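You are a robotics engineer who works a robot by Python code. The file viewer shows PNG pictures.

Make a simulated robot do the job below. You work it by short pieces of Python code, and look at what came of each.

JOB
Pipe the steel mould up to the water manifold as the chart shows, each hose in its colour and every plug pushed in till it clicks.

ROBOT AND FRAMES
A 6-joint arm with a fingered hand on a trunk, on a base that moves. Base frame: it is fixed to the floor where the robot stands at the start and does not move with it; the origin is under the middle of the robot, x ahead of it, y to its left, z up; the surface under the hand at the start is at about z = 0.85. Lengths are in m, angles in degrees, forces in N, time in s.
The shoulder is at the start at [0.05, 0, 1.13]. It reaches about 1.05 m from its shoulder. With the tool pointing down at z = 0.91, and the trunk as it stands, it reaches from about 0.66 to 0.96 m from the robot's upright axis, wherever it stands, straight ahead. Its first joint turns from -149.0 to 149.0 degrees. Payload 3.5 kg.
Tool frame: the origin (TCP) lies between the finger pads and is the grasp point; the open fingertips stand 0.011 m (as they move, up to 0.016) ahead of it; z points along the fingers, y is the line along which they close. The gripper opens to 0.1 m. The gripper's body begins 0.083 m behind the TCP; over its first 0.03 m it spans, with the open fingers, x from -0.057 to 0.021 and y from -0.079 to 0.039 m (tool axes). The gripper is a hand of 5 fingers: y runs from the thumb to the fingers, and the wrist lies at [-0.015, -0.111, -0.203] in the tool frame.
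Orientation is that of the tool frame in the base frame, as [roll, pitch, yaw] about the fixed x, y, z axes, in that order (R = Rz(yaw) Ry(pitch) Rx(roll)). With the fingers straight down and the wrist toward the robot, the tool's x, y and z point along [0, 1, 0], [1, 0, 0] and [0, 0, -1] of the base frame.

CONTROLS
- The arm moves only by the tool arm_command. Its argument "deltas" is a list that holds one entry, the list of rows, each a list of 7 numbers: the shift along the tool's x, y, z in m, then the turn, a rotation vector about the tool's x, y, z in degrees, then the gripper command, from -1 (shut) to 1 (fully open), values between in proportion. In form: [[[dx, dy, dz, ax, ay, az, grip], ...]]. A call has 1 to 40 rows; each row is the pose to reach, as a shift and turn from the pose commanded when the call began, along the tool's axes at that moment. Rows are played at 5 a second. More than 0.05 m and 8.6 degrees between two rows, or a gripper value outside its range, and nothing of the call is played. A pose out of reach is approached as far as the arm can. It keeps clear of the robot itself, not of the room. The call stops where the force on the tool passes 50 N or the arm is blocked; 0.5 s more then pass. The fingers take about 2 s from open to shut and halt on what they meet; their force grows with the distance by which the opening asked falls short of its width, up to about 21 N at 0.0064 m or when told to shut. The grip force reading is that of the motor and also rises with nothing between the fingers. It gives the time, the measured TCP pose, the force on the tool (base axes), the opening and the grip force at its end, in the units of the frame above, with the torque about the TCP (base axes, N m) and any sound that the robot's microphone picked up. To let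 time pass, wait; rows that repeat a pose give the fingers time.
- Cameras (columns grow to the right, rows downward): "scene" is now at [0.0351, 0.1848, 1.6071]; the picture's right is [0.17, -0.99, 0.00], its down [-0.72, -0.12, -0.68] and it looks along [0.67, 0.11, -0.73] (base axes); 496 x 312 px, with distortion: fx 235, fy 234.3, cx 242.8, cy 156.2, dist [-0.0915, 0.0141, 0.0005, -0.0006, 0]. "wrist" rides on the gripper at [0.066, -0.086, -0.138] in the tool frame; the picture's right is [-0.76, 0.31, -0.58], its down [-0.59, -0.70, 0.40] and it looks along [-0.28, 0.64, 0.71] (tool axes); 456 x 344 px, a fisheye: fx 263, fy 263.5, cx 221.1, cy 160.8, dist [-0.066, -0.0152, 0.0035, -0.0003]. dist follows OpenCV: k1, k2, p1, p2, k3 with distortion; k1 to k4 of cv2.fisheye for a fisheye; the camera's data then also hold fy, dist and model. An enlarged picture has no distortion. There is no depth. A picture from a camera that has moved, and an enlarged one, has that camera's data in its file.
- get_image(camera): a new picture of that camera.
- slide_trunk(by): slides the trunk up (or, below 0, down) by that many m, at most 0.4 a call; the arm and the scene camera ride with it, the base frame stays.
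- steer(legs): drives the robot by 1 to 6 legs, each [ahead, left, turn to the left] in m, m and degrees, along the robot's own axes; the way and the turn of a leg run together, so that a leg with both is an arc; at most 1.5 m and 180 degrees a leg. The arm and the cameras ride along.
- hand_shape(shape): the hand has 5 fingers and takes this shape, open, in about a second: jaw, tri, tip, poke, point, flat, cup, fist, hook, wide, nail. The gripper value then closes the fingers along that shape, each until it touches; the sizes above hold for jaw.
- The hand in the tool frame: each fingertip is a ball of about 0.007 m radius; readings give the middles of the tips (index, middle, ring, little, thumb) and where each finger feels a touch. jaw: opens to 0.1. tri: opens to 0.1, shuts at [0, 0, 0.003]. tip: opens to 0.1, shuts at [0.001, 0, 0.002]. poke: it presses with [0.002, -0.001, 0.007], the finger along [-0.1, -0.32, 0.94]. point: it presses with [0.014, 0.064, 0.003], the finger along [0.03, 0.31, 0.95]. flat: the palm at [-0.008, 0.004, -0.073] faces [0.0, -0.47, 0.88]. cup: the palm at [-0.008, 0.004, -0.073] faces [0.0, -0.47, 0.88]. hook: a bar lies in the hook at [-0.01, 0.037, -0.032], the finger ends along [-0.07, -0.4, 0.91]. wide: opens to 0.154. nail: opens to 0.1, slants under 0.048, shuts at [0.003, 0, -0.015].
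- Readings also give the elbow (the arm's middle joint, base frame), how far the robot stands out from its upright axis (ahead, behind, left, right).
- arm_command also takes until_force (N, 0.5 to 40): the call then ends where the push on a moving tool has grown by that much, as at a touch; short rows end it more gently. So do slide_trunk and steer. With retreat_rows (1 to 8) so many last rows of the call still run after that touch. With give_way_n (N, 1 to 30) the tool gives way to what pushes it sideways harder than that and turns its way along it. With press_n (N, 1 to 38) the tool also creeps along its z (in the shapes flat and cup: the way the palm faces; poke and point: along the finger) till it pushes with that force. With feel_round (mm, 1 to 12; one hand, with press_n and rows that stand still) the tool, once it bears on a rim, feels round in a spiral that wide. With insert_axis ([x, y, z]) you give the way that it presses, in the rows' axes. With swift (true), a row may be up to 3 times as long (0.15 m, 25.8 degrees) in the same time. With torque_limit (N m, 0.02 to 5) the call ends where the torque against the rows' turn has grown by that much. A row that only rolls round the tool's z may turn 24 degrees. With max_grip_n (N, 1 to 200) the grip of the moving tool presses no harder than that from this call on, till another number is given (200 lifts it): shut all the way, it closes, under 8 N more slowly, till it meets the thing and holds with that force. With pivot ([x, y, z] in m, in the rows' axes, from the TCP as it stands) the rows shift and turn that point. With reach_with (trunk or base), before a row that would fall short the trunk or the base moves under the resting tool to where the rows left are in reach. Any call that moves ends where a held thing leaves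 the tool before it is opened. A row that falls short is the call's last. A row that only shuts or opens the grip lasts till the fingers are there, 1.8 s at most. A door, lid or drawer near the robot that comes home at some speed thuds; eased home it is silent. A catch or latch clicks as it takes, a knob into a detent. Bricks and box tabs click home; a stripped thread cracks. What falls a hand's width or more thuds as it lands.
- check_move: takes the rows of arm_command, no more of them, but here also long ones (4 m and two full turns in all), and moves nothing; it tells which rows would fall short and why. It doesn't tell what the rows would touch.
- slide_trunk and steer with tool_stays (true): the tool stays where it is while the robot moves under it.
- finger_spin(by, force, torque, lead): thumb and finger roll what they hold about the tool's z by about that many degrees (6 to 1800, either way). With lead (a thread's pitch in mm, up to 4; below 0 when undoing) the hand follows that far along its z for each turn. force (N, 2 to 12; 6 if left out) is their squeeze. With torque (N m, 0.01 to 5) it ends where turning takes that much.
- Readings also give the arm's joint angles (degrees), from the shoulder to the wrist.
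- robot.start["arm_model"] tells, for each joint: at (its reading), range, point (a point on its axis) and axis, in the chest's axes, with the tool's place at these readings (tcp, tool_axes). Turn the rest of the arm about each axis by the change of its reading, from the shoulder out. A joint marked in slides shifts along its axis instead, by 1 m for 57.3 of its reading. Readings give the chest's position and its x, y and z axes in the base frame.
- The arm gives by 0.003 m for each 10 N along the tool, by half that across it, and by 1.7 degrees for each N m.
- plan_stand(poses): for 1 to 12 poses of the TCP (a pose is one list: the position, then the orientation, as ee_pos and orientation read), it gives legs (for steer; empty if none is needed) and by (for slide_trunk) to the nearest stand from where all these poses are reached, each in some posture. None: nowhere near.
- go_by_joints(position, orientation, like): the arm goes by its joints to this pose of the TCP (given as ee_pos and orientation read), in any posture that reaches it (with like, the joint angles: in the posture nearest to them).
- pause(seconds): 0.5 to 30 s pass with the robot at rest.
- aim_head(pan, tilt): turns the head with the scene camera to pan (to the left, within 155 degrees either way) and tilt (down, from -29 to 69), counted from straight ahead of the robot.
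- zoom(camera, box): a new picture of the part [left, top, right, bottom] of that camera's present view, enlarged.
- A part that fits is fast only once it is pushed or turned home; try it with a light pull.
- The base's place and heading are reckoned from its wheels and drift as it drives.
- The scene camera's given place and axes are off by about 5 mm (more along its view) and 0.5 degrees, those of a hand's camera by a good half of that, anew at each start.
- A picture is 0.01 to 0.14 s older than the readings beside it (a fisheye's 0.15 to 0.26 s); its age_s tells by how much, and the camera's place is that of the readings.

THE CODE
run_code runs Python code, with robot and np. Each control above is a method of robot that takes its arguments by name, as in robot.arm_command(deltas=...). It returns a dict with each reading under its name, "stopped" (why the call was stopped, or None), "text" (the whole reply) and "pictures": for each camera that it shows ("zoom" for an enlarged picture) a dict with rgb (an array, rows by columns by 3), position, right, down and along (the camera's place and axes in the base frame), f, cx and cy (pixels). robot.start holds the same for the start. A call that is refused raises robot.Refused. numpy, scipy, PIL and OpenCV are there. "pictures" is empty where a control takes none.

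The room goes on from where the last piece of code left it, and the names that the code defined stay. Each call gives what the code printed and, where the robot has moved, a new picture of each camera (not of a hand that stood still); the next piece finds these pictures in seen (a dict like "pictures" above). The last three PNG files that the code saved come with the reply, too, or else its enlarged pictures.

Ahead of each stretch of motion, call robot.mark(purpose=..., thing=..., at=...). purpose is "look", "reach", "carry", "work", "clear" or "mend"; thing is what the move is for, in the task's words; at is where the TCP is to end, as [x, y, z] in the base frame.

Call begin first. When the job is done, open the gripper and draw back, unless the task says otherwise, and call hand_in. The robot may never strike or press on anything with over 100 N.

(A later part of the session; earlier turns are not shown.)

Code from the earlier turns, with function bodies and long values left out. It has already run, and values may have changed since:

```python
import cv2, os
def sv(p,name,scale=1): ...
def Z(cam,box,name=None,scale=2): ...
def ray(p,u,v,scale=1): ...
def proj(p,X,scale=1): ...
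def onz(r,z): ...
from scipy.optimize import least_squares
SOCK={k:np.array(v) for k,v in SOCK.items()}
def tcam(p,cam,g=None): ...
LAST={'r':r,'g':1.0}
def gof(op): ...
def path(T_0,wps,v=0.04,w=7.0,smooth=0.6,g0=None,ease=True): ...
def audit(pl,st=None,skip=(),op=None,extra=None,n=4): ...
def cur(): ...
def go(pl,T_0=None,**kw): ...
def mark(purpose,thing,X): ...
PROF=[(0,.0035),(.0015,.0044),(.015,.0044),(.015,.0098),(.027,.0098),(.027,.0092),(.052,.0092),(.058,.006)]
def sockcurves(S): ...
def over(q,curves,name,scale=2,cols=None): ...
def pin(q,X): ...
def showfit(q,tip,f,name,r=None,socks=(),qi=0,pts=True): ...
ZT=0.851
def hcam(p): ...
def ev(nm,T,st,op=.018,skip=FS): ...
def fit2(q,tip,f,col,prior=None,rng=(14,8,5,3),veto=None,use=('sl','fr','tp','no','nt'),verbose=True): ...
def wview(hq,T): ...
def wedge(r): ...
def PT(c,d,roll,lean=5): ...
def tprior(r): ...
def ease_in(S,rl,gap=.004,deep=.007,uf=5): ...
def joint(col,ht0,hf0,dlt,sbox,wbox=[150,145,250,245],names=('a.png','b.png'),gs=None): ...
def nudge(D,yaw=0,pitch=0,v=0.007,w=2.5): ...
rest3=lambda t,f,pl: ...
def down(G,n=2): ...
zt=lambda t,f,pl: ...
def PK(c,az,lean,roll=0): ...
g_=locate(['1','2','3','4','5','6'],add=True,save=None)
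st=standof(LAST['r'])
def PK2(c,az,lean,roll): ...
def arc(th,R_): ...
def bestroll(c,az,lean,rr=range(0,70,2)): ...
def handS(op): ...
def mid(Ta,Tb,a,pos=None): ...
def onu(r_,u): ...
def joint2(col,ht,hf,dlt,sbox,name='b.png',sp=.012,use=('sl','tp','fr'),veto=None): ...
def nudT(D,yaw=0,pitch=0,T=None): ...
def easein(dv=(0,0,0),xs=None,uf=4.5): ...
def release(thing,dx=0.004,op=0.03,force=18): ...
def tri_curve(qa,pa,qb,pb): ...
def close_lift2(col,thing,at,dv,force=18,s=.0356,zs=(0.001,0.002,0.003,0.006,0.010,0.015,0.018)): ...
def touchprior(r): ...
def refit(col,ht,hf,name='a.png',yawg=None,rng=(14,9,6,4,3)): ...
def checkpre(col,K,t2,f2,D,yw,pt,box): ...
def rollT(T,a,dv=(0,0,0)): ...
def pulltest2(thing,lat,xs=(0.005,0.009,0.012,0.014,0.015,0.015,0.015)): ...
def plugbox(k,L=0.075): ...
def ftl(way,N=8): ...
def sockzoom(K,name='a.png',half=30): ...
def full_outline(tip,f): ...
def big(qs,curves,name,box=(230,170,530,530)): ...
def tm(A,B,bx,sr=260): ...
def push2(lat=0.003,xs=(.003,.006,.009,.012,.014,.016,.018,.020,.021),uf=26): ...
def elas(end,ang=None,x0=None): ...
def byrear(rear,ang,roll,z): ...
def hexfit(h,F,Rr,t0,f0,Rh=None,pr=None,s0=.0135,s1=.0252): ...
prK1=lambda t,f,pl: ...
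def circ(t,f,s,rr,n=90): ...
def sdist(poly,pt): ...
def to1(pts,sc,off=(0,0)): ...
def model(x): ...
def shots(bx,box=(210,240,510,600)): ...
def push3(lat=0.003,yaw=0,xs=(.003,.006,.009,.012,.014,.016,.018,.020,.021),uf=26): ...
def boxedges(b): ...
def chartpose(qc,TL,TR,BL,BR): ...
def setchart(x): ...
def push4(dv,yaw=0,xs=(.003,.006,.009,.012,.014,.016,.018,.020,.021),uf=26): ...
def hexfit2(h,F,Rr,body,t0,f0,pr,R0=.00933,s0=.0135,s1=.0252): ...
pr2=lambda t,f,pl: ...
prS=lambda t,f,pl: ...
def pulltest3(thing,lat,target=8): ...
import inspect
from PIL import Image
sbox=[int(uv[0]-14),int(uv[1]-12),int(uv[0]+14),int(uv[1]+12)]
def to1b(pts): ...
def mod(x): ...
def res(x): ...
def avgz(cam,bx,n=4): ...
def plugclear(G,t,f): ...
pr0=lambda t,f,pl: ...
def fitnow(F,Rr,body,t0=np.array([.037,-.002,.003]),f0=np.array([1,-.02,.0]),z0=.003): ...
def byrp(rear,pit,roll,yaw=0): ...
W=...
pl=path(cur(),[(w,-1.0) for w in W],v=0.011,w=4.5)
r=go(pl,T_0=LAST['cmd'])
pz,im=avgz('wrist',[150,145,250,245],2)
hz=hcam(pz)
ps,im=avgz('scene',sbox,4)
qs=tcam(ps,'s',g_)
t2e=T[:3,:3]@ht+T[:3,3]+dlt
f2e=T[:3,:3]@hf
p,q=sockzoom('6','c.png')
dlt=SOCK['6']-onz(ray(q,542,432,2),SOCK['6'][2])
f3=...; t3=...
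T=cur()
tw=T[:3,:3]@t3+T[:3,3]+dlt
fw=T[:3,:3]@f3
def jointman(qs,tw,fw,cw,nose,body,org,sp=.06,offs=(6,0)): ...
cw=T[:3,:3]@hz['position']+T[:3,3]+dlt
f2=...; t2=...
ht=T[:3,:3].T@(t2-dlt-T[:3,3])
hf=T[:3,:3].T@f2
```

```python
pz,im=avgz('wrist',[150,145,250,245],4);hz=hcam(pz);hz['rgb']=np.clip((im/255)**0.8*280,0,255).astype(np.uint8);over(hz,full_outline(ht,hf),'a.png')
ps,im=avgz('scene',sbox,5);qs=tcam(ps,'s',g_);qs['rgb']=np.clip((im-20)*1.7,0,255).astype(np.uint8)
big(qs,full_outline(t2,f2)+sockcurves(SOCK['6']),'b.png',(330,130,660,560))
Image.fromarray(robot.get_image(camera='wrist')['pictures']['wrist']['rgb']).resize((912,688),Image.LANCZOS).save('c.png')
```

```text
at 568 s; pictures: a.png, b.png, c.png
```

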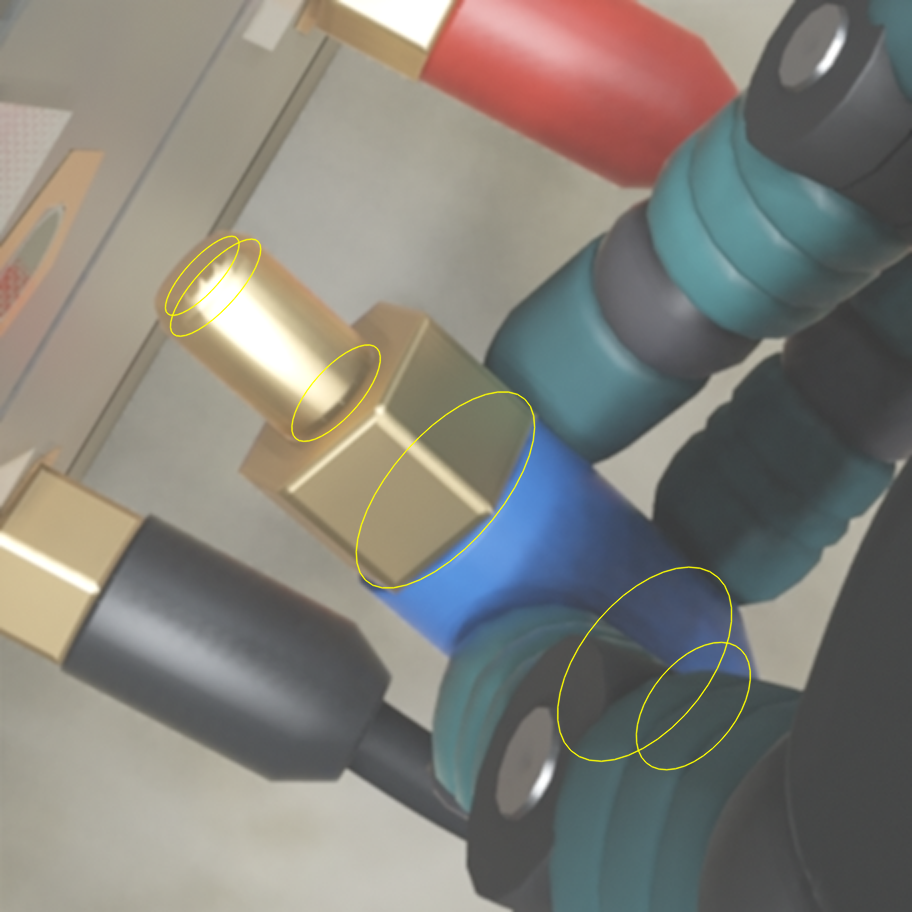

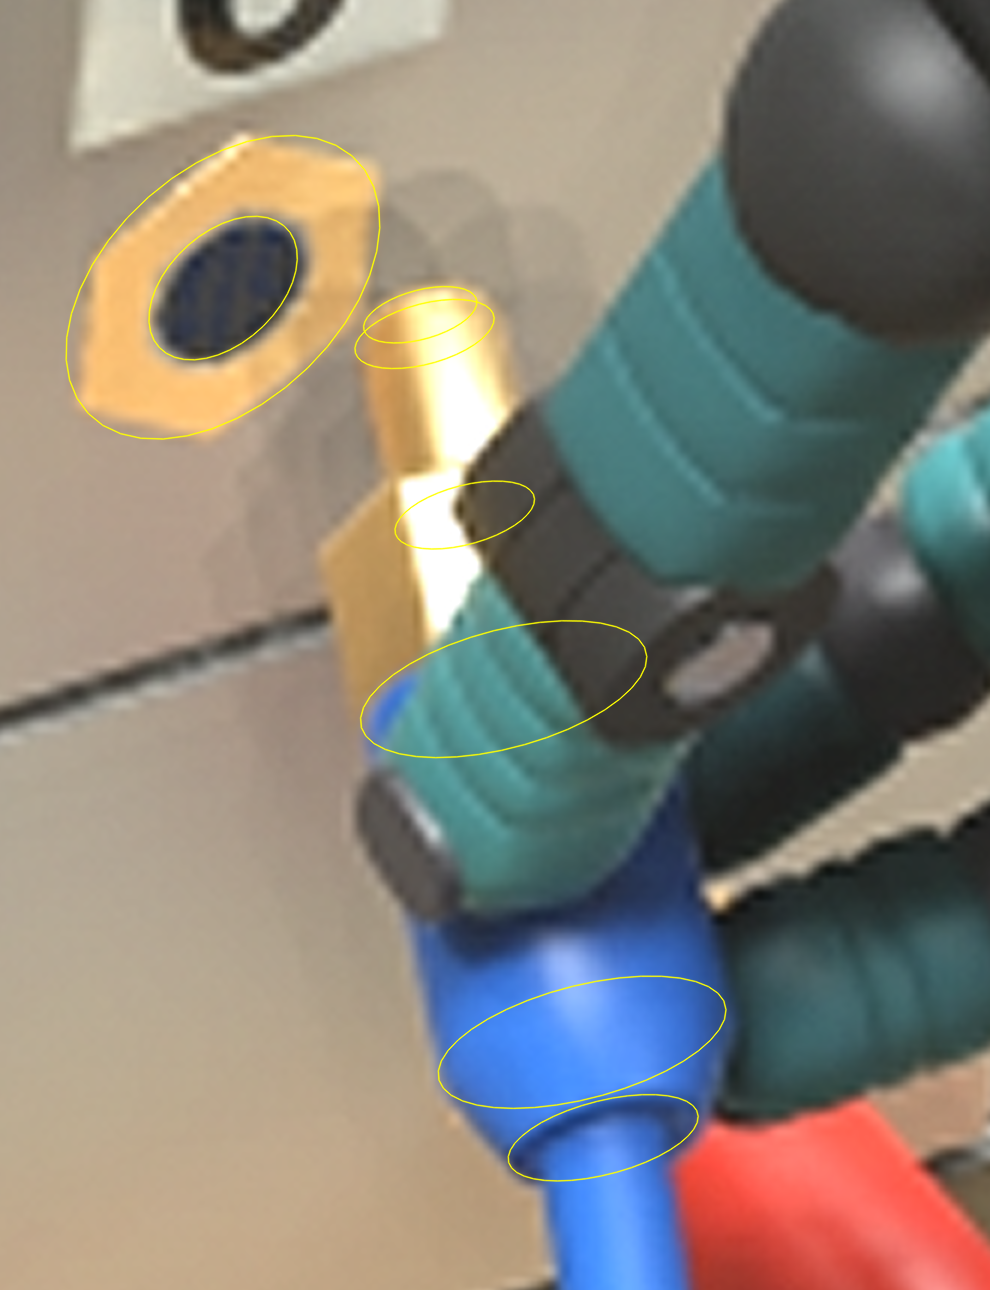

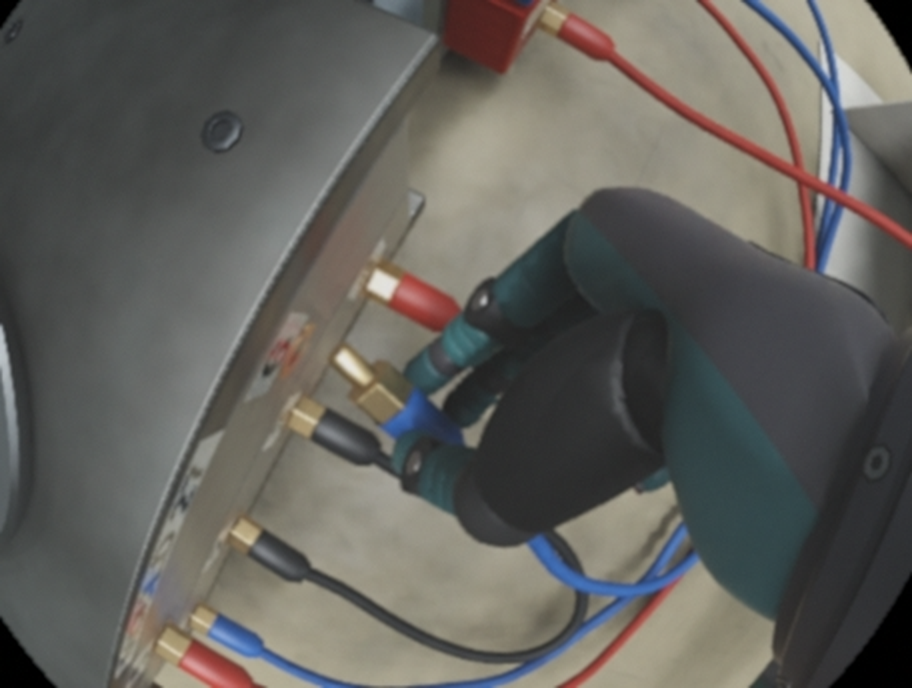

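```python
htS,hfS=ht.copy(),hf.copy()
W=[PT([0.967,0.034,0.99],0,26,26),PT([0.98,0.034,1.033],0,10,31),PT([1.012,0.033,1.058],0,0,32),PT([1.032,0.032,1.056],0,0,29)]
wp=[(w,-1.0) for w in W]+[(PT([1.035,0.032,1.048],0,0,23),-1.0,0.003),(PT([1.037,0.032,1.042],0,0,17),-1.0,0.003)]
pl=path(cur(),wp,v=0.009,w=4);audit(pl)
print([round(float(plugclear(G,htS,hfS)),4) for G,_ in pl])
print([round(float(np.degrees(np.arcsin((G[:3,:3]@hfS)[2])))) for G,_ in pl])
mark('mend','blue hose plug: square it in the fingers on the mould top',[1.04,0.032,1.039])
r=go(pl,until_force=4.5);wedge(r)
T=cur();print('lean',np.degrees(np.arcsin(T[2,0])))
pz,im=avgz('wrist',[150,145,250,245],2);hz=hcam(pz);hz['rgb']=np.clip((im/255)**0.7*300,0,255).astype(np.uint8);over(hz,full_outline(htS,hfS),'a.png')
```

```text
23 rows; clear [(0.0005, 22, ('middle', 'mould')), (0.0031, 22, ('thumb', 'mould')), (0.0058, 22, ('index', 'mould')), (0.0153, 22, ('thumb', 'ring'))]
 qmin [ 17.  87.   0.  10. -32. -74.  63.] qmax [ 29.  91.   0.  14.   8. -52.  88.] maxstep [1. 0. 0. 1. 3. 3. 3.]
[0.0134, 0.0142, 0.0152, 0.0163, 0.0167, 0.0152, 0.0129, 0.0108, 0.0131, 0.0177, 0.0153, 0.0133, 0.0166, 0.0118, 0.009, 0.0065, 0.0051, 0.0029, 0.0003, -0.0022, -0.0047, -0.0065, -0.007]
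[25, 26, 29, 31, 34, 36, 37, 39, 41, 42, 43, 43, 43, 44, 43, 42, 41, 39, 37, 34, 32, 30, 29]
tcp [0.9764 0.0357 1.0153] F [-0.3 -0.5  0.5] {'stopped': 'stopped in row 9: the held thing left the tool; the commanded pose is now the measured one', 'clock': 571.1, 'torque': [0.0, 0.01, -0.01], 'opening': 0.0035, 'gripper_force': 0.0, "joints allow a turn about the tool's z of": [90.0, -180.0], 'heard': 'thud', 'stopped in row 9': 'the held thing left the tool; the commanded pose is now the measured one'} q [24.5, 89.8, 0.0, 10.5, -9.0, -59.5, 77.6] chestz 1.2153
  tips [[0.0089, 0.01, 0.0023], [-0.0096, 0.0062, 0.0042], [0.0001, -0.0064, 0.0029]]
  touch-tip mm [None, None, None]
lean 26.999999999999993
at 571 s; pictures: scene, wrist, a.png
```

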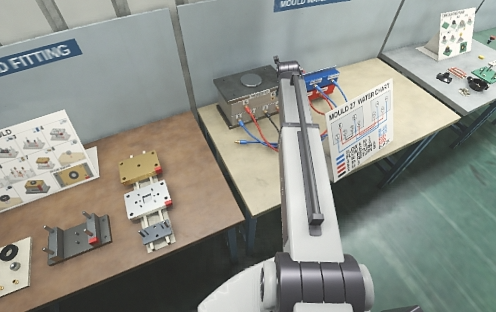

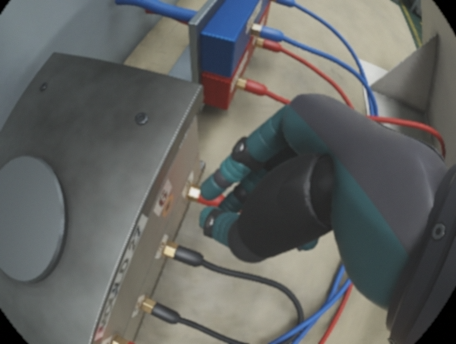

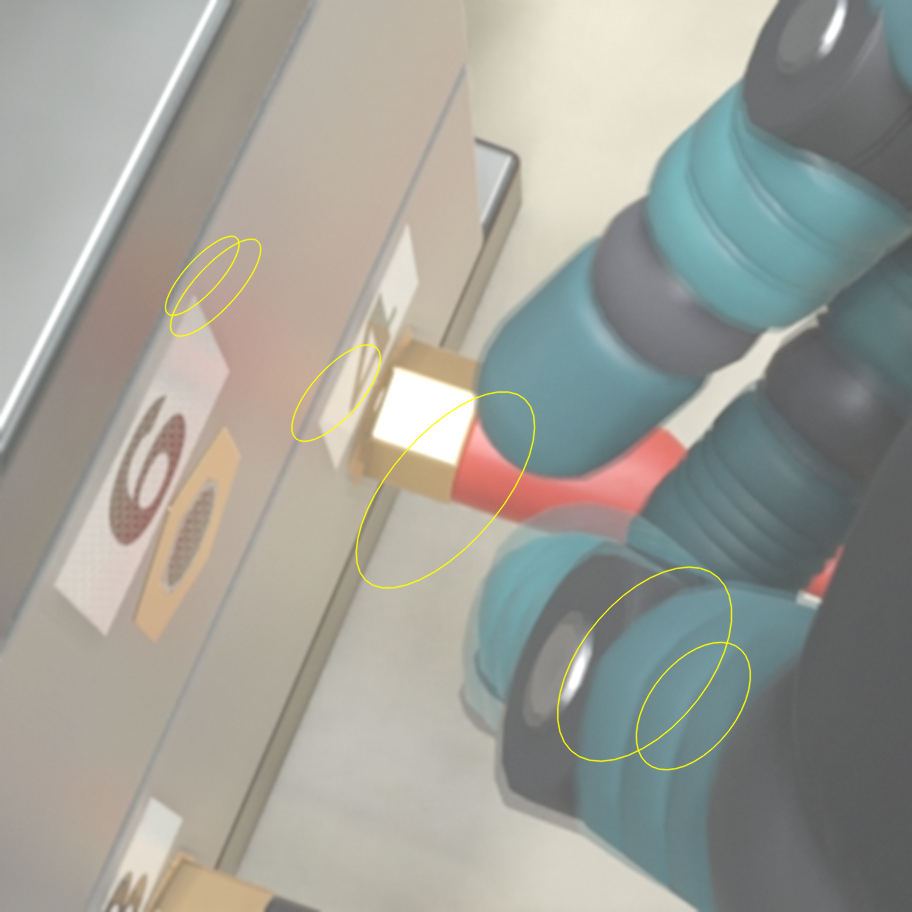

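```python
a=Z('scene',[215,60,375,170],'a.png');qa=tcam(a,'s',g_)
b=Z('scene',[225,110,295,160],'b.png');qb=tcam(b,'s',g_)
c=Z('scene',[290,70,420,200],'c.png');qc=tcam(c,'s',g_)
```

```text
at 571 s; pictures: a.png, b.png, c.png
```

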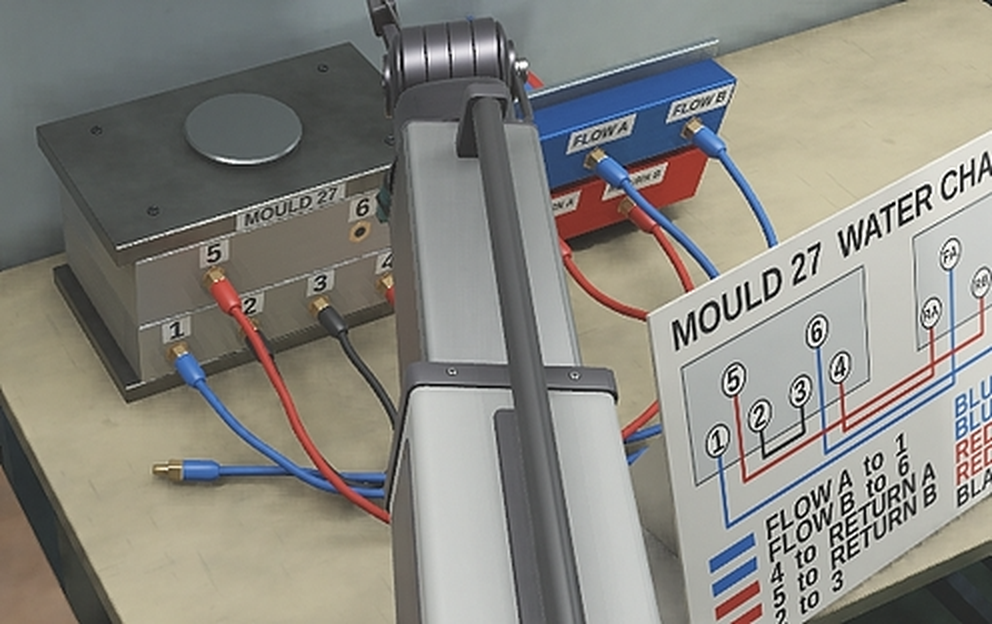

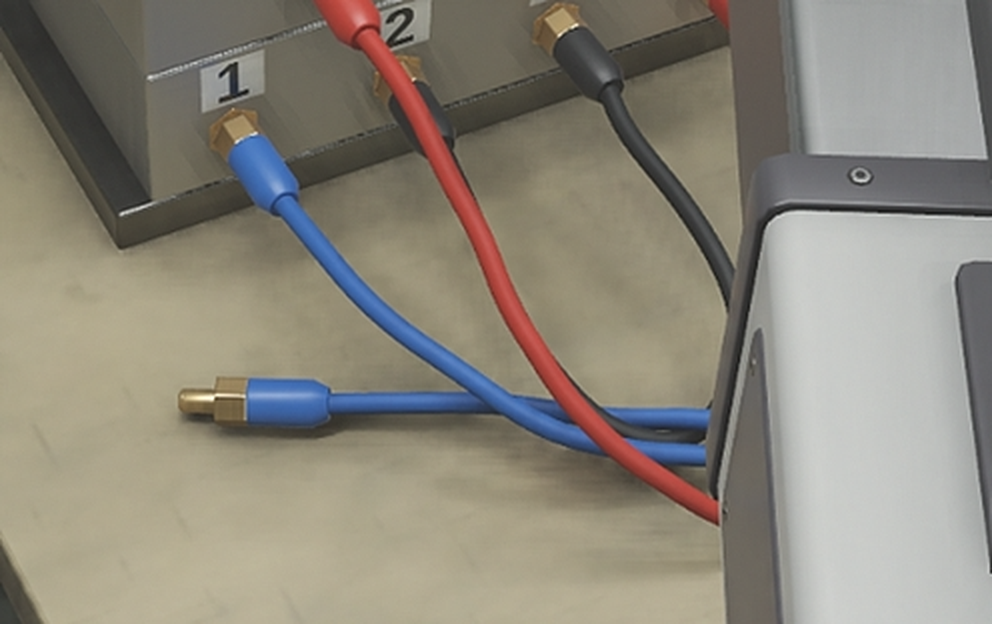

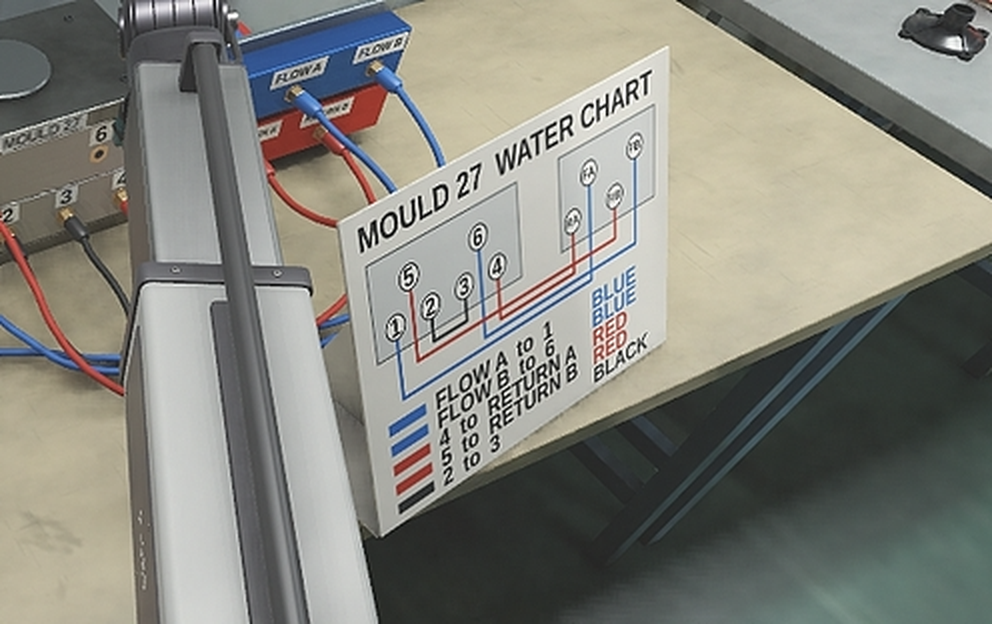

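```python
t0=onz(ray(qb,179,401,2),ZT+.009);r0=onz(ray(qb,330,404,2),ZT+.009);f0=(t0-r0)/np.linalg.norm(t0-r0);print(t0,r0,f0,np.linalg.norm(t0-r0))
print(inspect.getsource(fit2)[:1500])
c2=Z('scene',[228,132,256,152]);q2=tcam(c2,'s',g_)
prT=lambda t,f,pl:[(t[2]-f[2]*.03-ZT-.009)/.0004,f[2]/.03]
tB,fB=fit2(q2,t0,f0,'blue',prior=prT,rng=(12,8,5,3));showfit(q2,tB,fB,'a.png')
for nm,pts,zs in [('B1',[(290,205),(340,275),(420,342),(500,400),(600,447),(705,455)],(0.895,0.889,0.877,0.866,0.857,0.856)),('R2',[(372,40),(430,130),(490,265),(540,365),(620,450),(715,513)],(0.965,0.96,0.94,0.92,0.895,0.88)),('B2',[(500,405),(620,416),(708,418)],(0.856,)*3),('black',[(575,385),(625,428),(700,436)],(0.87,0.866,0.866))]:
    print(nm,[onz(ray(qb,*c_,2),z).round(3).tolist() for c_,z in zip(pts,zs)])
x=chartpose(qc,(337,222),(668,47),(381,537),(666,342))
```

```text
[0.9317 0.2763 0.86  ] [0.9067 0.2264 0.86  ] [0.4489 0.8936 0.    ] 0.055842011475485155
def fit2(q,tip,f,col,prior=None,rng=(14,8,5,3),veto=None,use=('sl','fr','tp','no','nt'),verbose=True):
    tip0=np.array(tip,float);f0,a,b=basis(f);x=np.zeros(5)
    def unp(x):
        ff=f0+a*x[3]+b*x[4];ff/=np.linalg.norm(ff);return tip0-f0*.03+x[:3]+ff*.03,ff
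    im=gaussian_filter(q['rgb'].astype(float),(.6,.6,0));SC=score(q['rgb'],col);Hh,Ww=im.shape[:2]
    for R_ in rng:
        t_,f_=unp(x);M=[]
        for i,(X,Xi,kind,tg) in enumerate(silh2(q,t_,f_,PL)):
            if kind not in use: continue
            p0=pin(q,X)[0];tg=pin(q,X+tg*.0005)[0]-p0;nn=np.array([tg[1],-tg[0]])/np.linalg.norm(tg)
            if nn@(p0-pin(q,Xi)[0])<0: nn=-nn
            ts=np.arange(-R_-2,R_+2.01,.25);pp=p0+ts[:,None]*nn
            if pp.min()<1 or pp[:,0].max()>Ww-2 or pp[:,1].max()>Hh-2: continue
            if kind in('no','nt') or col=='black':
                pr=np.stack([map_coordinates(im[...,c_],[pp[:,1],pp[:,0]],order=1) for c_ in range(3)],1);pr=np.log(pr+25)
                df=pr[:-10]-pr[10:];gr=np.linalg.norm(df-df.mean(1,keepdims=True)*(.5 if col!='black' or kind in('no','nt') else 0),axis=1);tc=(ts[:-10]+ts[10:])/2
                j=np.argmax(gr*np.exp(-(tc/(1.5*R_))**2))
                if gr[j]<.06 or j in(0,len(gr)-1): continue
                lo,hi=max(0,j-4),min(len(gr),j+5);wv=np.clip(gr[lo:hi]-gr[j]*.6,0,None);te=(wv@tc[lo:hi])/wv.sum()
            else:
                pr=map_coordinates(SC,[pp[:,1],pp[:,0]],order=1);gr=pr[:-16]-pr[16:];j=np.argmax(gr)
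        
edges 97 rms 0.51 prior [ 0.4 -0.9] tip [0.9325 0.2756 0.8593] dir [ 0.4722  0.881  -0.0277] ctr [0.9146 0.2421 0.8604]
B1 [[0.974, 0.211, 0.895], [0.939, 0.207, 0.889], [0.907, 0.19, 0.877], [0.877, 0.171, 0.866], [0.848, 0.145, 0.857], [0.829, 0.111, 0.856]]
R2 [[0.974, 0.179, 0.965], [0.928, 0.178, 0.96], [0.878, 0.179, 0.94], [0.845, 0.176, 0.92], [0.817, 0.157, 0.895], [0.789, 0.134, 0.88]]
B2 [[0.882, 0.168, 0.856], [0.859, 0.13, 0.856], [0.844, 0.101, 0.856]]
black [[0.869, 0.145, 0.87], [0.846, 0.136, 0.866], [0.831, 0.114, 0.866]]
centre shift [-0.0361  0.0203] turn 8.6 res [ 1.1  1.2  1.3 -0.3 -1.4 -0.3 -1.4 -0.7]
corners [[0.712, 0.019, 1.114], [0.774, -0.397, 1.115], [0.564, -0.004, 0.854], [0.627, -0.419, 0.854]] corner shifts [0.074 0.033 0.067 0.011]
at 571 s; pictures: a.png
```

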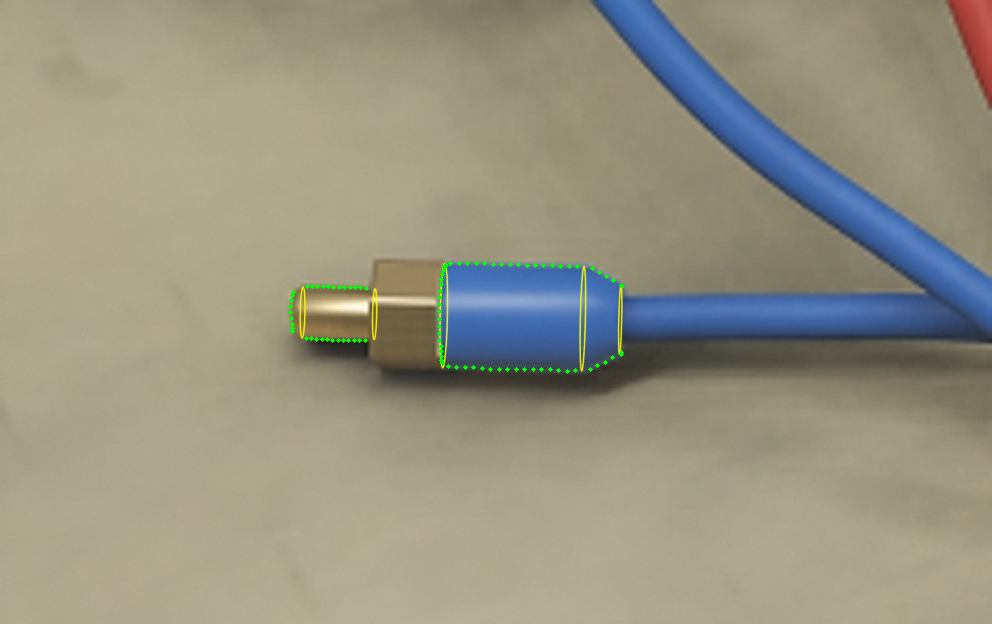

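```python
pz,im=avgz('wrist',[255,255,365,344],3);pz['rgb']=np.clip((im/255)**0.8*290,0,255).astype(np.uint8);sv(pz,'a.png',2)
pz,im=avgz('scene',[255,132,281,150],4);pz['rgb']=np.clip((im/255)**0.8*320,0,255).astype(np.uint8);sv(pz,'b.png',2)
pz,im=avgz('wrist',[280,0,456,170],3);pz['rgb']=np.clip((im/255)**0.8*290,0,255).astype(np.uint8);sv(pz,'c.png',2)
```

```text
at 571 s; pictures: a.png, b.png, c.png
```

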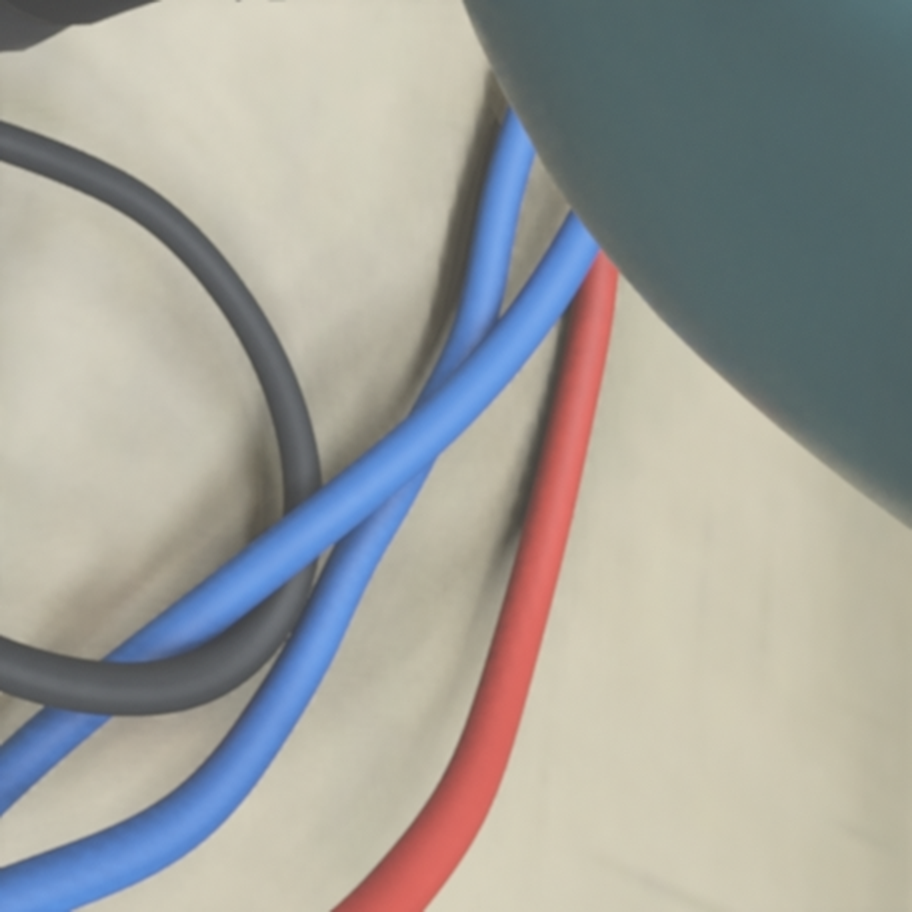

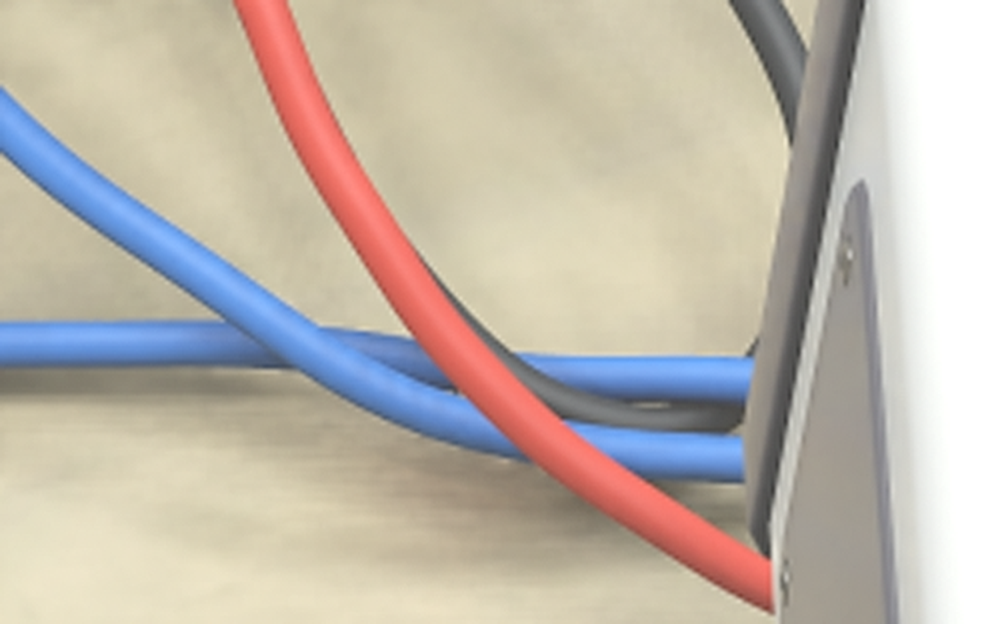

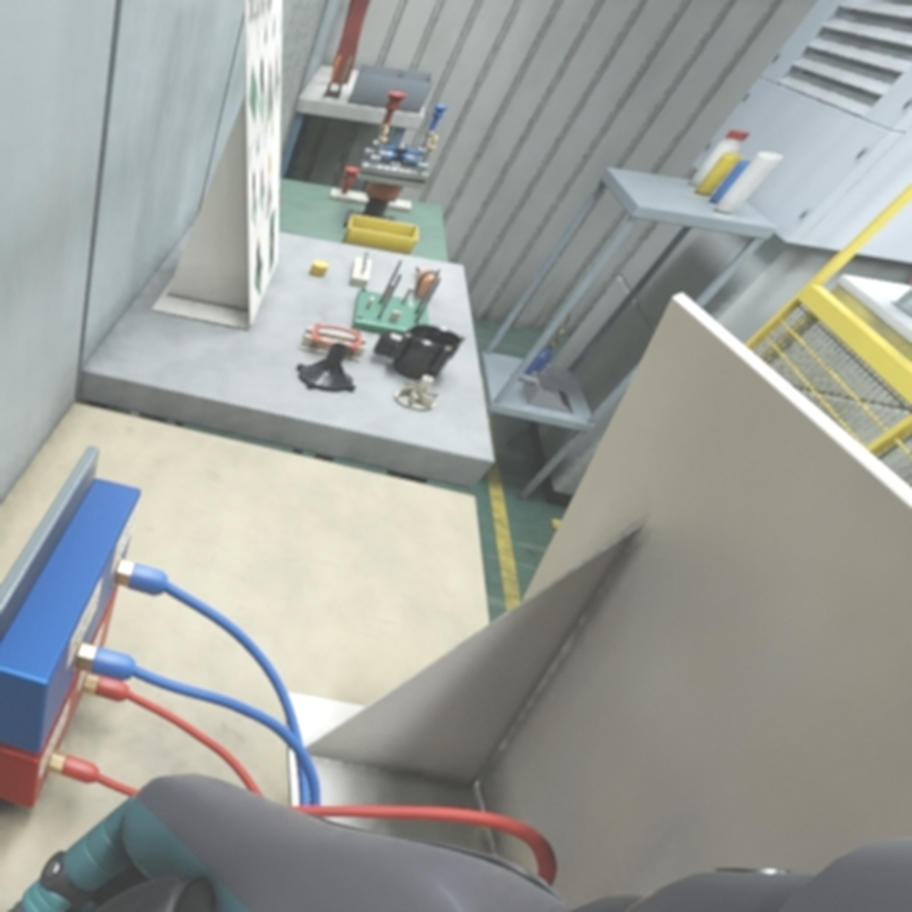

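```python
full=robot.get_image(camera='wrist')['pictures']['wrist'];hf_=hcam(full)
from matplotlib.path import Path as MP
```

```text
Traceback (most recent call last):
  File "code334", line 2, in <module>
    from matplotlib.path import Path as MP
ModuleNotFoundError: No module named 'matplotlib'
at 571 s; pictures: none, as the robot has not moved
```

```python
full=robot.get_image(camera='wrist')['pictures']['wrist'];hf_=hcam(full)
mask=np.zeros((344,456),np.uint8);cv2.fillPoly(mask,[np.array([(290,98),(305,92),(370,120),(456,165),(456,344),(392,344),(388,308),(350,285),(338,245),(260,275),(230,265),(195,235),(200,180),(235,140)])],1)
pzA,im=avgz('wrist',[255,255,365,344],3);qA=wview(hcam(pzA),cur());qA['rgb']=im.astype(np.uint8)
for nm,pts,z in [('B2',[(0,785),(200,620),(310,530),(430,430),(520,330),(585,230)],0.872),('B1',[(0,890),(200,810),(320,640),(400,500),(480,290),(520,130)],0.856),('R2',[(380,912),(480,770),(540,560),(600,270)],0.858),('K',[(0,660),(150,690),(290,610),(300,450),(200,250),(0,140)],0.866)]:
    print(nm,[onz(ray(qA,*c_,2),z)[:2].round(3).tolist() for c_ in pts])
us=np.arange(0.74,0.91,0.02);vs=np.arange(0.16,-0.21,-0.03)
for c,yw,ro,le in [((0.80,0.12,1.03),0,10,5),((0.77,0.10,1.03),0,10,5),((0.76,0.12,1.0),-10,10,10),((0.78,0.08,1.05),-20,10,10),((0.76,0.15,1.0),-20,20,5)]:
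    G=PT(np.array(c),yw,ro,le);q_=wview(hf_,G);print(c,yw,ro,le,end='');ev('',G,st)
    for u in us[::-1]:
        uv=proj(q_,np.array([[u,v,0.865] for v in vs]));print('   %.2f '%u+''.join('.' if 0<=a<456 and 0<=b<344 and not mask[int(b),int(a)] else '#' for a,b in uv))
```

```text
B2 [[0.881, 0.175], [0.851, 0.138], [0.834, 0.116], [0.813, 0.091], [0.798, 0.066], [0.787, 0.042]]
B1 [[0.872, 0.196], [0.838, 0.171], [0.821, 0.136], [0.809, 0.107], [0.799, 0.061], [0.795, 0.024]]
R2 [[0.802, 0.173], [0.786, 0.145], [0.78, 0.107], [0.774, 0.047]]
K [[0.885, 0.159], [0.856, 0.153], [0.832, 0.131], [0.836, 0.104], [0.865, 0.075], [0.914, 0.07]]
(0.8, 0.12, 1.03) 0 10 5     [ 19.  93.   3. -23. -79.  71.] m 14.3 [(0.0617, 'palm', 'chart'), (0.0631, 'little', 'chart')]
   0.90 .............
   0.88 .............
   0.86 .............
   0.84 .............
   0.82 .............
   0.80 .............
   0.78 ....#........
   0.76 ...#####.....
   0.74 ..########...
(0.77, 0.1, 1.03) 0 10 5     [ 23.  94.   2. -23. -78.  67.] m 8.9 [(0.0334, 'palm', 'chart'), (0.0369, 'little', 'chart')]
   0.90 .............
   0.88 .............
   0.86 .............
   0.84 .............
   0.82 .............
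   0.80 .............
   0.78 .............
   0.76 .............
   0.74 ....####.....
(0.76, 0.12, 1.0) -10 10 10     [ 21.  90.   0. -25. -76.  83.] m 1.7 [(0.0624, 'palm', 'chart'), (0.0641, 'middle', 'chart')]
   0.90 .............
   0.88 .............
   0.86 .............
   0.84 .............
   0.82 .............
   0.80 .............
   0.78 .............
   0.76 .............
   0.74 ...##........
(0.78, 0.08, 1.05) -20 10 10     [ 22.  95.   3. -26. -84.  88.] m 15.6 [(0.0301, 'middle', 'chart'), (0.0303, 'ring', 'chart')]
   0.90 .............
   0.88 .............
   0.86 .............
   0.84 .............
   0.82 .............
   0.80 .............
   0.78 .............
   0.76 .............
   0.74 ...###.......
(0.76, 0.15, 1.0) -20 20 5     [ 21.  91.   1. -17. -86.  89.] m 7.3 [(0.0785, 'palm', 'chart'), (0.0848, 'middle', 'chart')]
   0.90 ..........###
   0.88 ..........###
   0.86 ...........##
   0.84 ...........##
   0.82 ...........##
   0.80 ............#
   0.78 ............#
   0.76 ............#
   0.74 .............
at 571 s; pictures: 956_zoom.png, 957_zoom.png, 958_zoom.png
```

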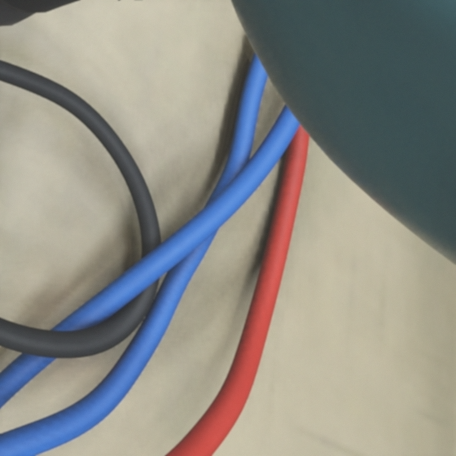

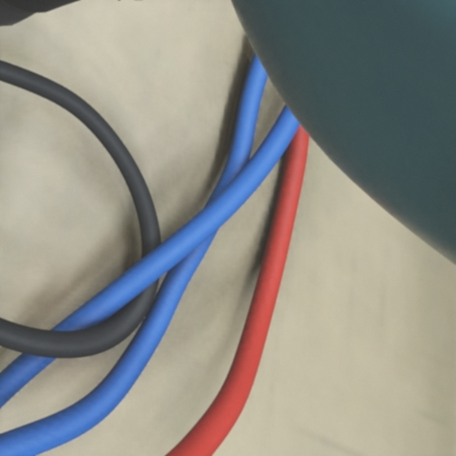

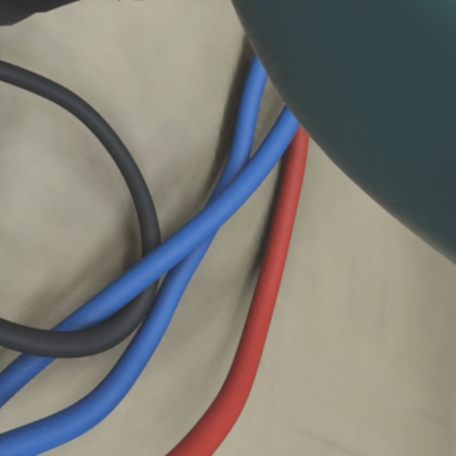

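```python
G=PT(np.array((0.79,0.125,1.01)),0,10,5)
pl=path(cur(),[(G,gof(0.026))],v=0.025,w=5);audit(pl)
mark('mend','blue hose (fallen plug): draw it back out of the black loop',G[:3,3])
r=go(pl)
full=robot.get_image(camera='wrist')['pictures']['wrist'];Image.fromarray(full['rgb']).resize((1368,1032),Image.LANCZOS).save('c.png');qF=wview(hcam(full),cur())
print(proj(qF,np.array([[.8,.06,.865],[.8,-.1,.865],[.86,.14,.865],[.78,-.25,.865]])))
```

```text
11 rows; clear [(0.0328, 0, ('index', 'mould')), (0.0404, 0, ('thumb', 'mould')), (0.0487, 0, ('middle', 'mould')), (0.0623, 8, ('palm', 'chart'))]
 qmin [ 19.  90.   0.   2. -24. -77.  72.] qmax [ 24.  91.   0.  10.  -9. -60.  77.] maxstep [1. 0. 0. 1. 2. 2. 1.]
tcp [0.7873 0.1232 1.0098] F [-1.  -0.3  0.1] {'stopped': None, 'clock': 574.0, 'torque': [0.0, -0.01, 0.0], 'opening': 0.025, 'gripper_force': 0.1, "joints allow a turn about the tool's z of": [60.0, -20.0]} q [19.4, 91.3, 0.0, 2.1, -24.0, -77.0, 71.6] chestz 1.2153
  tips [[0.0086, 0.0197, 0.0035], [-0.0091, 0.02, 0.0036], [0.0002, -0.0209, 0.0026]]
[[178.67   179.4341]
 [228.602   96.0923]
 [102.3752 206.5878]
 [265.3898  56.8173]]
at 574 s; pictures: scene, wrist, c.png
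```

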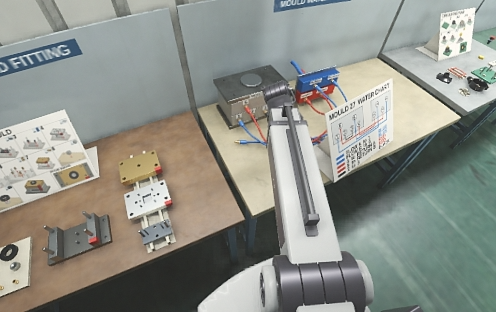

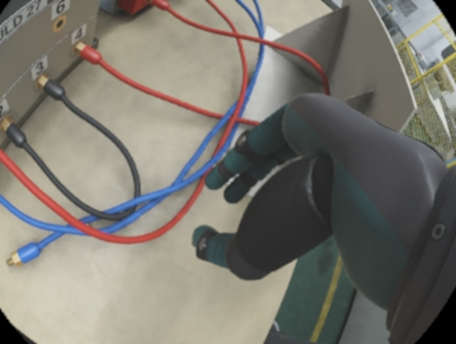

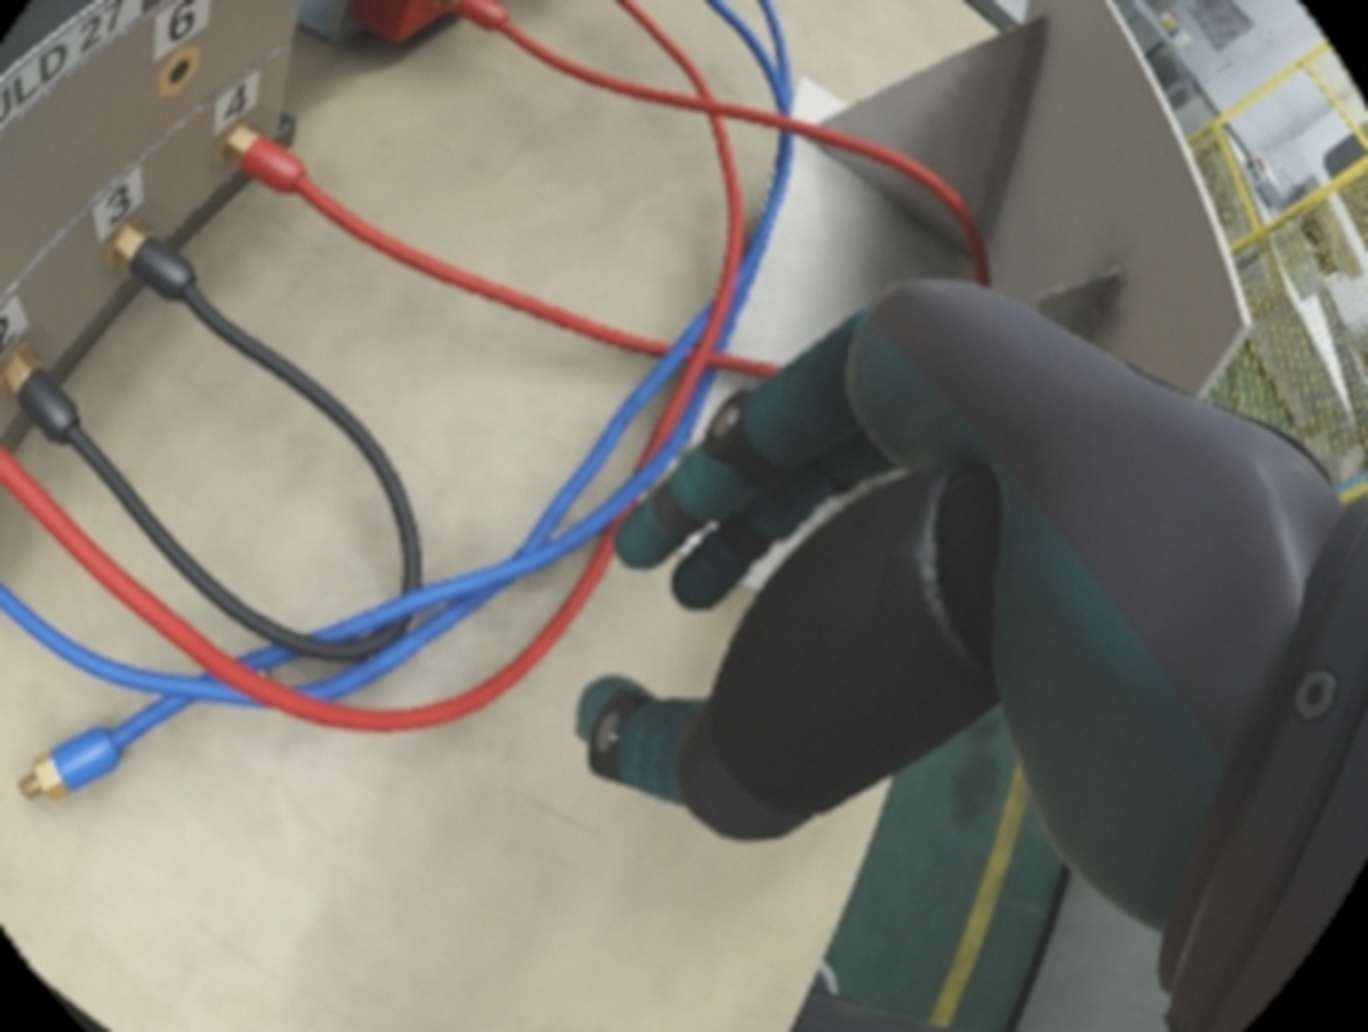

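```python
pz,im=avgz('wrist',[190,0,290,140],3);pz['rgb']=np.clip((im/255)**0.8*290,0,255).astype(np.uint8);sv(pz,'a.png',2);qR=wview(hcam(pz),cur())
pz,im=avgz('wrist',[130,100,250,220],3);pz['rgb']=np.clip((im/255)**0.8*290,0,255).astype(np.uint8);sv(pz,'b.png',2);qM=wview(hcam(pz),cur())
pz,im=avgz('wrist',[0,160,160,290],3);pz['rgb']=np.clip((im/255)**0.8*290,0,255).astype(np.uint8);sv(pz,'c.png',2);qL=wview(hcam(pz),cur())
```

```text
at 574 s; pictures: a.png, b.png, c.png
```

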